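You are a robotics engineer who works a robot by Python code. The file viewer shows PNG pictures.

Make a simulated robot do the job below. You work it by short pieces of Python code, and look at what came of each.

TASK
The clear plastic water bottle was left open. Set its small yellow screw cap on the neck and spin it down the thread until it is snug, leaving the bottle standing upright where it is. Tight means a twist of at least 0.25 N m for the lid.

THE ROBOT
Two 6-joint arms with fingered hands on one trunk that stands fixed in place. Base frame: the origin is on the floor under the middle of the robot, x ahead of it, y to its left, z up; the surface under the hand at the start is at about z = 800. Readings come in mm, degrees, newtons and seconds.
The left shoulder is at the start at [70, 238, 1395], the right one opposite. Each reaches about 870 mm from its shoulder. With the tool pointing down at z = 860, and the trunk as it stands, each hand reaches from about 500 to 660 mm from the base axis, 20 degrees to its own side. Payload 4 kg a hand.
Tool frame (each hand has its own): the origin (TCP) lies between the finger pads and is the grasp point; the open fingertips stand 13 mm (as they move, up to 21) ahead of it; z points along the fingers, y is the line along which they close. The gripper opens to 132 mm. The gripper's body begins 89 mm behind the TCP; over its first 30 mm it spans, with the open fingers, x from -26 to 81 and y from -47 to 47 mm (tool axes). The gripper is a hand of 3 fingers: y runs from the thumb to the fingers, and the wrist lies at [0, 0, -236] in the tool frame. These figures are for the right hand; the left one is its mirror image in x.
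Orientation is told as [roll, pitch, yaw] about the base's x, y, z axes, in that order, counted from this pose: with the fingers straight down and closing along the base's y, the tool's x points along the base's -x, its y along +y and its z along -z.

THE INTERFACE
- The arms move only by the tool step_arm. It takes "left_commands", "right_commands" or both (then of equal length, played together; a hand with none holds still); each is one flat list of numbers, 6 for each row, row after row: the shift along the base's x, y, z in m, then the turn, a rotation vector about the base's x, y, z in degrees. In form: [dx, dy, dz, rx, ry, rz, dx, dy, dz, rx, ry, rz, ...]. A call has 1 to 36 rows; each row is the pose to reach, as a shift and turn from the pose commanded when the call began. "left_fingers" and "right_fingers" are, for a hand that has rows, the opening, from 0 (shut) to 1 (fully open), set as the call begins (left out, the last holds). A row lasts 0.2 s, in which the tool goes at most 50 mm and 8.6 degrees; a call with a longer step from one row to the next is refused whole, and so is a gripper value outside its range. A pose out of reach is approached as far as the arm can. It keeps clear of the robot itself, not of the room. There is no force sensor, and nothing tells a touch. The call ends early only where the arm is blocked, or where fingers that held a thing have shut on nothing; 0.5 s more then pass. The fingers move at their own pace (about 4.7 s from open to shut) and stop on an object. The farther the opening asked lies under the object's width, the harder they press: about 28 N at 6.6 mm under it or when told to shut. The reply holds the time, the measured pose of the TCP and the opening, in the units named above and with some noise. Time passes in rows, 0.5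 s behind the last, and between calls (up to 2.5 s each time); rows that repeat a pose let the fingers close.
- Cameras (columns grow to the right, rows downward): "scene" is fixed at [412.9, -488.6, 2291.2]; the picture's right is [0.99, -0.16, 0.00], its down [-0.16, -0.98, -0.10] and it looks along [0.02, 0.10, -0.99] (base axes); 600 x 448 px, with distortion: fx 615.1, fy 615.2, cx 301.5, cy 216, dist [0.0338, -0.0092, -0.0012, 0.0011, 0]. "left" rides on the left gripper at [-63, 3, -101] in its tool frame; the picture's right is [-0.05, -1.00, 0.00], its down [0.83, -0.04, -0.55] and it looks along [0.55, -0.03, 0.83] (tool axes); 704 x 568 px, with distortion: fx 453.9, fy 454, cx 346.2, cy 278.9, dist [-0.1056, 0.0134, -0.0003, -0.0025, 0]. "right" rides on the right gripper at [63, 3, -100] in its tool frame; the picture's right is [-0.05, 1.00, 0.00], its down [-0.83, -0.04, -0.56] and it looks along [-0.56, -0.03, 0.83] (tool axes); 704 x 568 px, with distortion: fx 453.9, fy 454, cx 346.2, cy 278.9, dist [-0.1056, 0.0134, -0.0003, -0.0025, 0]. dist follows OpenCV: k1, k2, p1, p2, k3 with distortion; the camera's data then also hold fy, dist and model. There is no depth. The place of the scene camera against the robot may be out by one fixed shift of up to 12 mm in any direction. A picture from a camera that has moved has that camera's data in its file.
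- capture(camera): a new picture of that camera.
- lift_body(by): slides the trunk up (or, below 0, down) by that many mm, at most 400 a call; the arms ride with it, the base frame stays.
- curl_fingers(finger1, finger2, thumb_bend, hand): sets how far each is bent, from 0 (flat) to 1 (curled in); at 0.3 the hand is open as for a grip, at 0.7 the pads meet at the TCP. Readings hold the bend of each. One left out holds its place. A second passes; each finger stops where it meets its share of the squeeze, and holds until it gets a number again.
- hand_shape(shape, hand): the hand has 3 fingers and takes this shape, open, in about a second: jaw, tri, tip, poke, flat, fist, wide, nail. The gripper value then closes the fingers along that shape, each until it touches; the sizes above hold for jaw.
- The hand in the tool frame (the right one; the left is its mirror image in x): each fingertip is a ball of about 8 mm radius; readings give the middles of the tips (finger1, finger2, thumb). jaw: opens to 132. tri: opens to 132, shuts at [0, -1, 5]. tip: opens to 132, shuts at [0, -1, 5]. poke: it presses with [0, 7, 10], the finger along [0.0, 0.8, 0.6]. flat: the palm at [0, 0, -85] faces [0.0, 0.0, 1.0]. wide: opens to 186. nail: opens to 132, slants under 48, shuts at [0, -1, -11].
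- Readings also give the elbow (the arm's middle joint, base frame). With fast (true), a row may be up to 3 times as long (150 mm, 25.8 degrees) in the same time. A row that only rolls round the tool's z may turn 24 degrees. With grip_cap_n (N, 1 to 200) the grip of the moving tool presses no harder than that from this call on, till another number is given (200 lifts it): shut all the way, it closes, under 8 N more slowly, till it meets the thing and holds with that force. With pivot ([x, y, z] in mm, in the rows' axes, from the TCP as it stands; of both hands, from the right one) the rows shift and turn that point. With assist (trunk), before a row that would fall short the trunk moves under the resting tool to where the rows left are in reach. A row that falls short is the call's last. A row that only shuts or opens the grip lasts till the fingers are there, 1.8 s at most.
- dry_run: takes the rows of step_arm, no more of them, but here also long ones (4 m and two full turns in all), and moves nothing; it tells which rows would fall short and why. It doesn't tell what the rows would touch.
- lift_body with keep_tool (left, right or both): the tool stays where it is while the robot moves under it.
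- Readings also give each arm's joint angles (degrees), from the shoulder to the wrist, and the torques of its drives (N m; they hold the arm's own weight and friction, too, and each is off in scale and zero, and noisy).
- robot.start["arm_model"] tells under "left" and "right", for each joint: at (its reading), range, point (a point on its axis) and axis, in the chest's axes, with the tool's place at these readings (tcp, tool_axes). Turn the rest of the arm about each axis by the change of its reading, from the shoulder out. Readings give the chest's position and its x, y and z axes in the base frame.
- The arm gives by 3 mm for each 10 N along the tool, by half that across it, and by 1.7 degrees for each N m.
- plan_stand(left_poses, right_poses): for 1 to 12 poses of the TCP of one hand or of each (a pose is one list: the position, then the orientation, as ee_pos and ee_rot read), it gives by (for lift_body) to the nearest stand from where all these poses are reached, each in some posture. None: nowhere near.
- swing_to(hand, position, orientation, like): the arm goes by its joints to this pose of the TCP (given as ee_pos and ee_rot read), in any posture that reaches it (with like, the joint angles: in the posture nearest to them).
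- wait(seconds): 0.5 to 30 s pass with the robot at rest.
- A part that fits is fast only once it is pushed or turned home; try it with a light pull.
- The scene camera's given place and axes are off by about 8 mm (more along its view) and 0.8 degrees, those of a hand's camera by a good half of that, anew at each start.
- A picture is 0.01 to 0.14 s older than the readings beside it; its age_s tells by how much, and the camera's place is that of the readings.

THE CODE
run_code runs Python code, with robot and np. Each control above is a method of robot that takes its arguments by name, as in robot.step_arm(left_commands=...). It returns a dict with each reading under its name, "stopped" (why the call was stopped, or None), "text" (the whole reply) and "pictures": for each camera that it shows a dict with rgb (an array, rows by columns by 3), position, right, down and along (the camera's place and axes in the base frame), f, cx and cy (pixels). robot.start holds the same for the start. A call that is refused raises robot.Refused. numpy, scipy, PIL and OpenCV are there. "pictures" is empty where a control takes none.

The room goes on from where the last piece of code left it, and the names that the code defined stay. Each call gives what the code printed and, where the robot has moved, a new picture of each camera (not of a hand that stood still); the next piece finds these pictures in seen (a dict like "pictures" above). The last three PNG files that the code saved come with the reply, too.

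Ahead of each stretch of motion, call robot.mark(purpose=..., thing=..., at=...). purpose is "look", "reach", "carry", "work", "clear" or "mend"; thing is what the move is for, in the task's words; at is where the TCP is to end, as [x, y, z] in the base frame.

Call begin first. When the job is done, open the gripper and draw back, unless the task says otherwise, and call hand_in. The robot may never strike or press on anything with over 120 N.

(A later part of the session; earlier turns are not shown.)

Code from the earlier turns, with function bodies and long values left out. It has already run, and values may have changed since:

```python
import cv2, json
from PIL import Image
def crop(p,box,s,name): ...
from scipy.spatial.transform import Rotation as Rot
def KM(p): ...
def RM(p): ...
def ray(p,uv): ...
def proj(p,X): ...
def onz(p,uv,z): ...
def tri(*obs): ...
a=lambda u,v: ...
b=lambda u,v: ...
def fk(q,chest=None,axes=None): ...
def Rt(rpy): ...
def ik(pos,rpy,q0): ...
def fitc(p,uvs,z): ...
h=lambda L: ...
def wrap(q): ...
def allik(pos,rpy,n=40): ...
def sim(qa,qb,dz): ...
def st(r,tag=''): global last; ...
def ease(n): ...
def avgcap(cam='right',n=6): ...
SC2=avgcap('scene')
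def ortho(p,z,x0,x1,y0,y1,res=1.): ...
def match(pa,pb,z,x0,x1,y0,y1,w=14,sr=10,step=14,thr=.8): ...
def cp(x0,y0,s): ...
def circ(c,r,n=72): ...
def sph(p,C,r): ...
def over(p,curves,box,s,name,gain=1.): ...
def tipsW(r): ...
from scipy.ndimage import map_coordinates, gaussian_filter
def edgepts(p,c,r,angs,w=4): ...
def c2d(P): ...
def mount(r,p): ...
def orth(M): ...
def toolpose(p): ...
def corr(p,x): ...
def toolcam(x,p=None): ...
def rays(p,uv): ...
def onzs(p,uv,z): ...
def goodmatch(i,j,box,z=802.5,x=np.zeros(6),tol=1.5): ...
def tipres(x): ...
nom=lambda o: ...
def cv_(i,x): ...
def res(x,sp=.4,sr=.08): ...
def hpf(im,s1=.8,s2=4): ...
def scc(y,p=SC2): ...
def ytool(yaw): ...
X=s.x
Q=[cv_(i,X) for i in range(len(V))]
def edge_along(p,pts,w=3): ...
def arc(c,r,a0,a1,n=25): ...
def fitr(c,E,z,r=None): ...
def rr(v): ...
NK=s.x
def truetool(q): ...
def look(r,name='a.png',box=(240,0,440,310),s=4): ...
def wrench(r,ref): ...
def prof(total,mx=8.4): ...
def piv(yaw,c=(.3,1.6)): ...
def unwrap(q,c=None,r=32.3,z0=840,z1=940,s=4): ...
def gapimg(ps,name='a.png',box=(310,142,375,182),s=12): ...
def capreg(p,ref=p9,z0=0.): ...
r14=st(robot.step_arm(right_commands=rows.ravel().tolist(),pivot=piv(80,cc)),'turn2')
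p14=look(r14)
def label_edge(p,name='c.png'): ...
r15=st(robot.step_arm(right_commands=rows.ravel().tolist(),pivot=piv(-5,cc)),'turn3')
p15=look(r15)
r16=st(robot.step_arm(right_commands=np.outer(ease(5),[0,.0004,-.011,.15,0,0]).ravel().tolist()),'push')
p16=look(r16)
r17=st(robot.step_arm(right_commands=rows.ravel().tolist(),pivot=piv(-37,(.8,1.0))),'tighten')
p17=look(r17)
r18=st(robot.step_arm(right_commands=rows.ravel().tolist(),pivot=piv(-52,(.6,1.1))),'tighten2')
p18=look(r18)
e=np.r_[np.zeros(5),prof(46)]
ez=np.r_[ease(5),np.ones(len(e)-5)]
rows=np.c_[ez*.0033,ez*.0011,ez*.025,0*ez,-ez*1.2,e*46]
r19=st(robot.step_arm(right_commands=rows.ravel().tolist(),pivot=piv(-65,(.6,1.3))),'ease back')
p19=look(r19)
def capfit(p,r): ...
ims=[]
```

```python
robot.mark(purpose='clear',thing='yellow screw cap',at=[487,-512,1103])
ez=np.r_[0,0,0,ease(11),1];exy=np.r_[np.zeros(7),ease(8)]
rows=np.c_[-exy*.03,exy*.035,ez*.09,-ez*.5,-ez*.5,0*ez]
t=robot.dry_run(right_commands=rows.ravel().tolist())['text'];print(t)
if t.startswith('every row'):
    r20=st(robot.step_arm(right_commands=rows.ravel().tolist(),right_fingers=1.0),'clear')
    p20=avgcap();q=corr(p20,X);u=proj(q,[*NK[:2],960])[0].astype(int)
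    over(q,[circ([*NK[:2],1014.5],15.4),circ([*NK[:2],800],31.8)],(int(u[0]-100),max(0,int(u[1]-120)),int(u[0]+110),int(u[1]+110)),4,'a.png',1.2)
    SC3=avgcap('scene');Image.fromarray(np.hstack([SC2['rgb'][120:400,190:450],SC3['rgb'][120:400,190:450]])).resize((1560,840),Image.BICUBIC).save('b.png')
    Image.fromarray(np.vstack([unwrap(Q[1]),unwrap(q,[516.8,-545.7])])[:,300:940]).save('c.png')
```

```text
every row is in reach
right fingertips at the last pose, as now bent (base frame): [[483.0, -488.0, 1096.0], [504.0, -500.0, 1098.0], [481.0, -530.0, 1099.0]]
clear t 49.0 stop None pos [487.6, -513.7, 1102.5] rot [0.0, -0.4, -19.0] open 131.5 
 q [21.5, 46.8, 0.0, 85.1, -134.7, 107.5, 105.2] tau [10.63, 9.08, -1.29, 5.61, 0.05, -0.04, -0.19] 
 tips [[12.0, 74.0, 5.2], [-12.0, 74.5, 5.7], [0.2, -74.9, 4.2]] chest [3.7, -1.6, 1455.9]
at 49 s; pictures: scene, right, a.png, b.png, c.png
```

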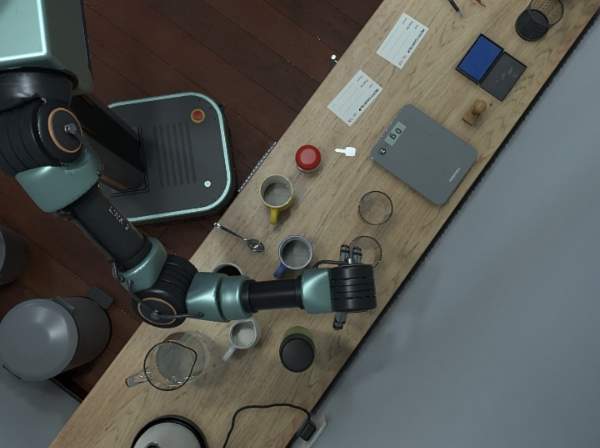

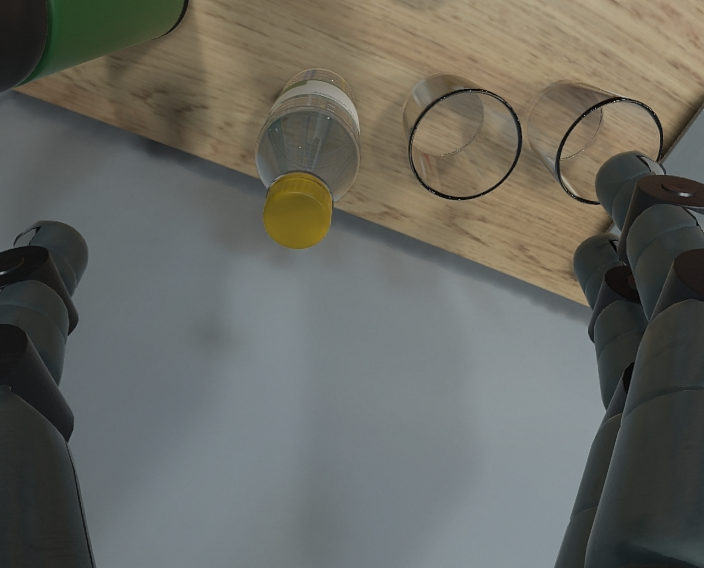

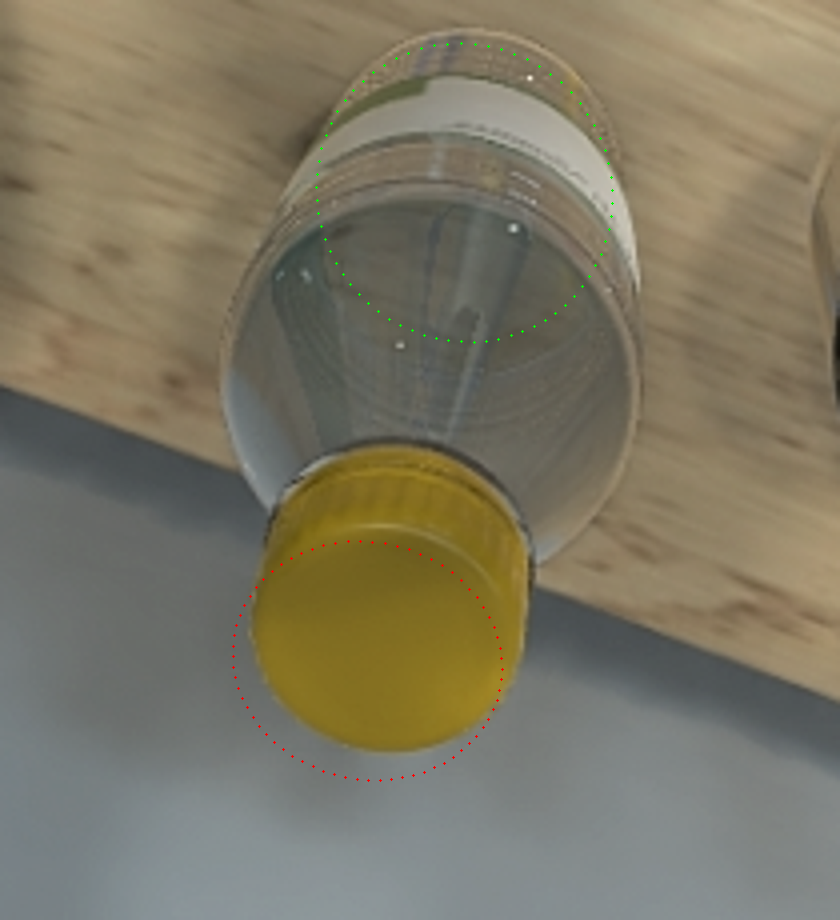

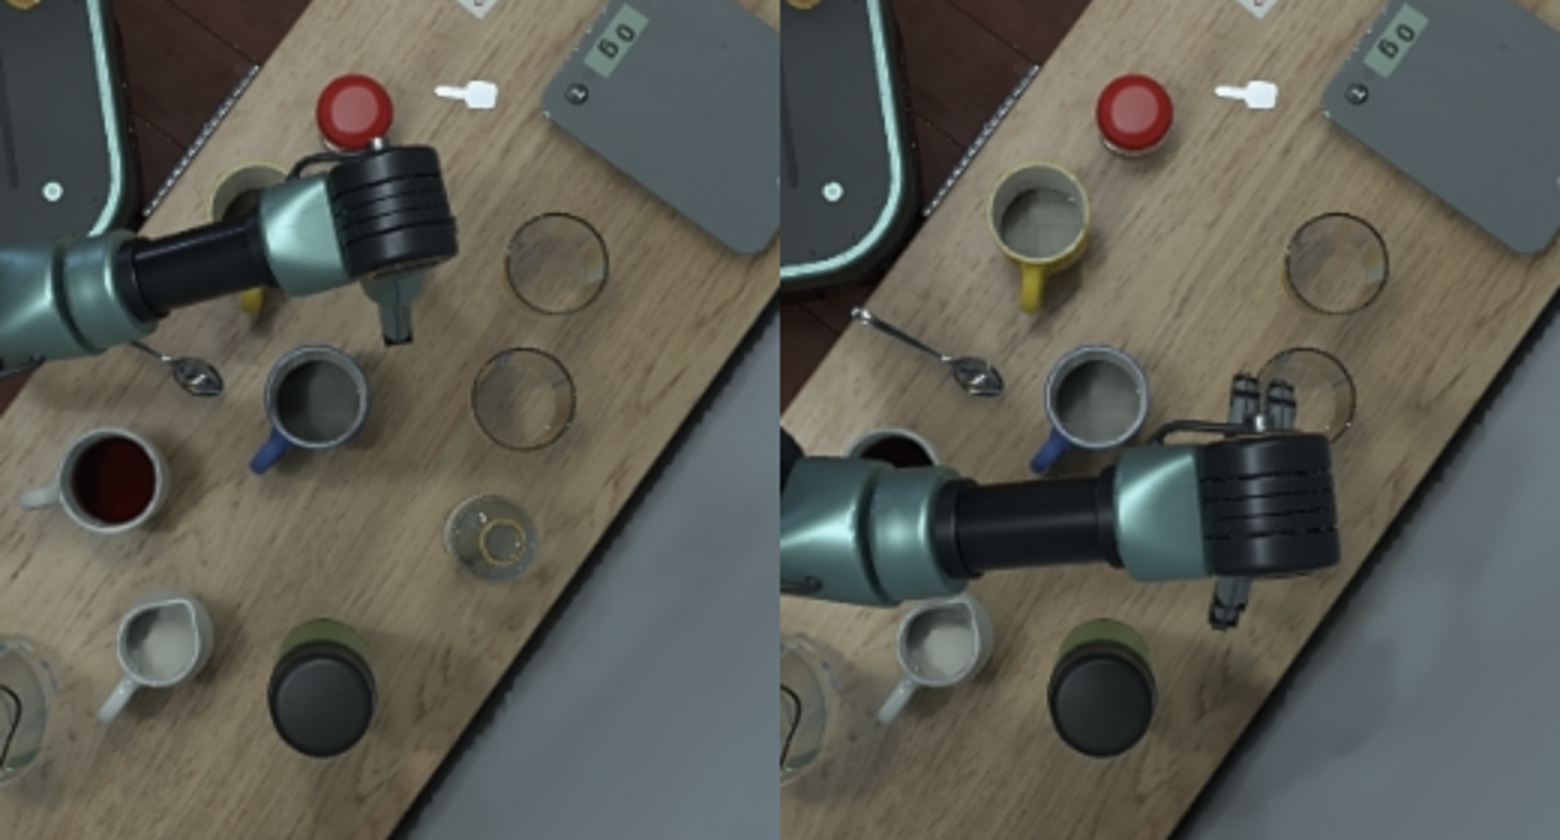

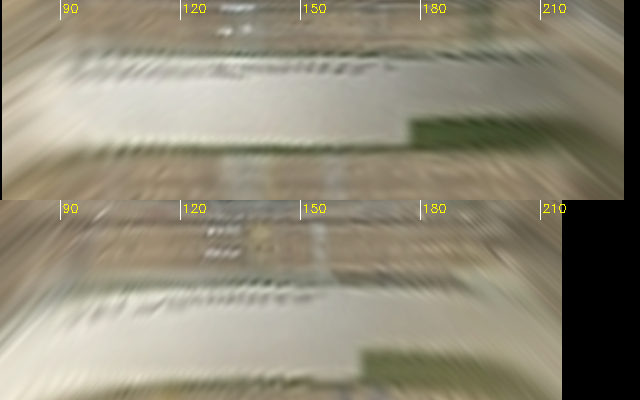

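Request:
hand_in()

```text
Handed in.
```

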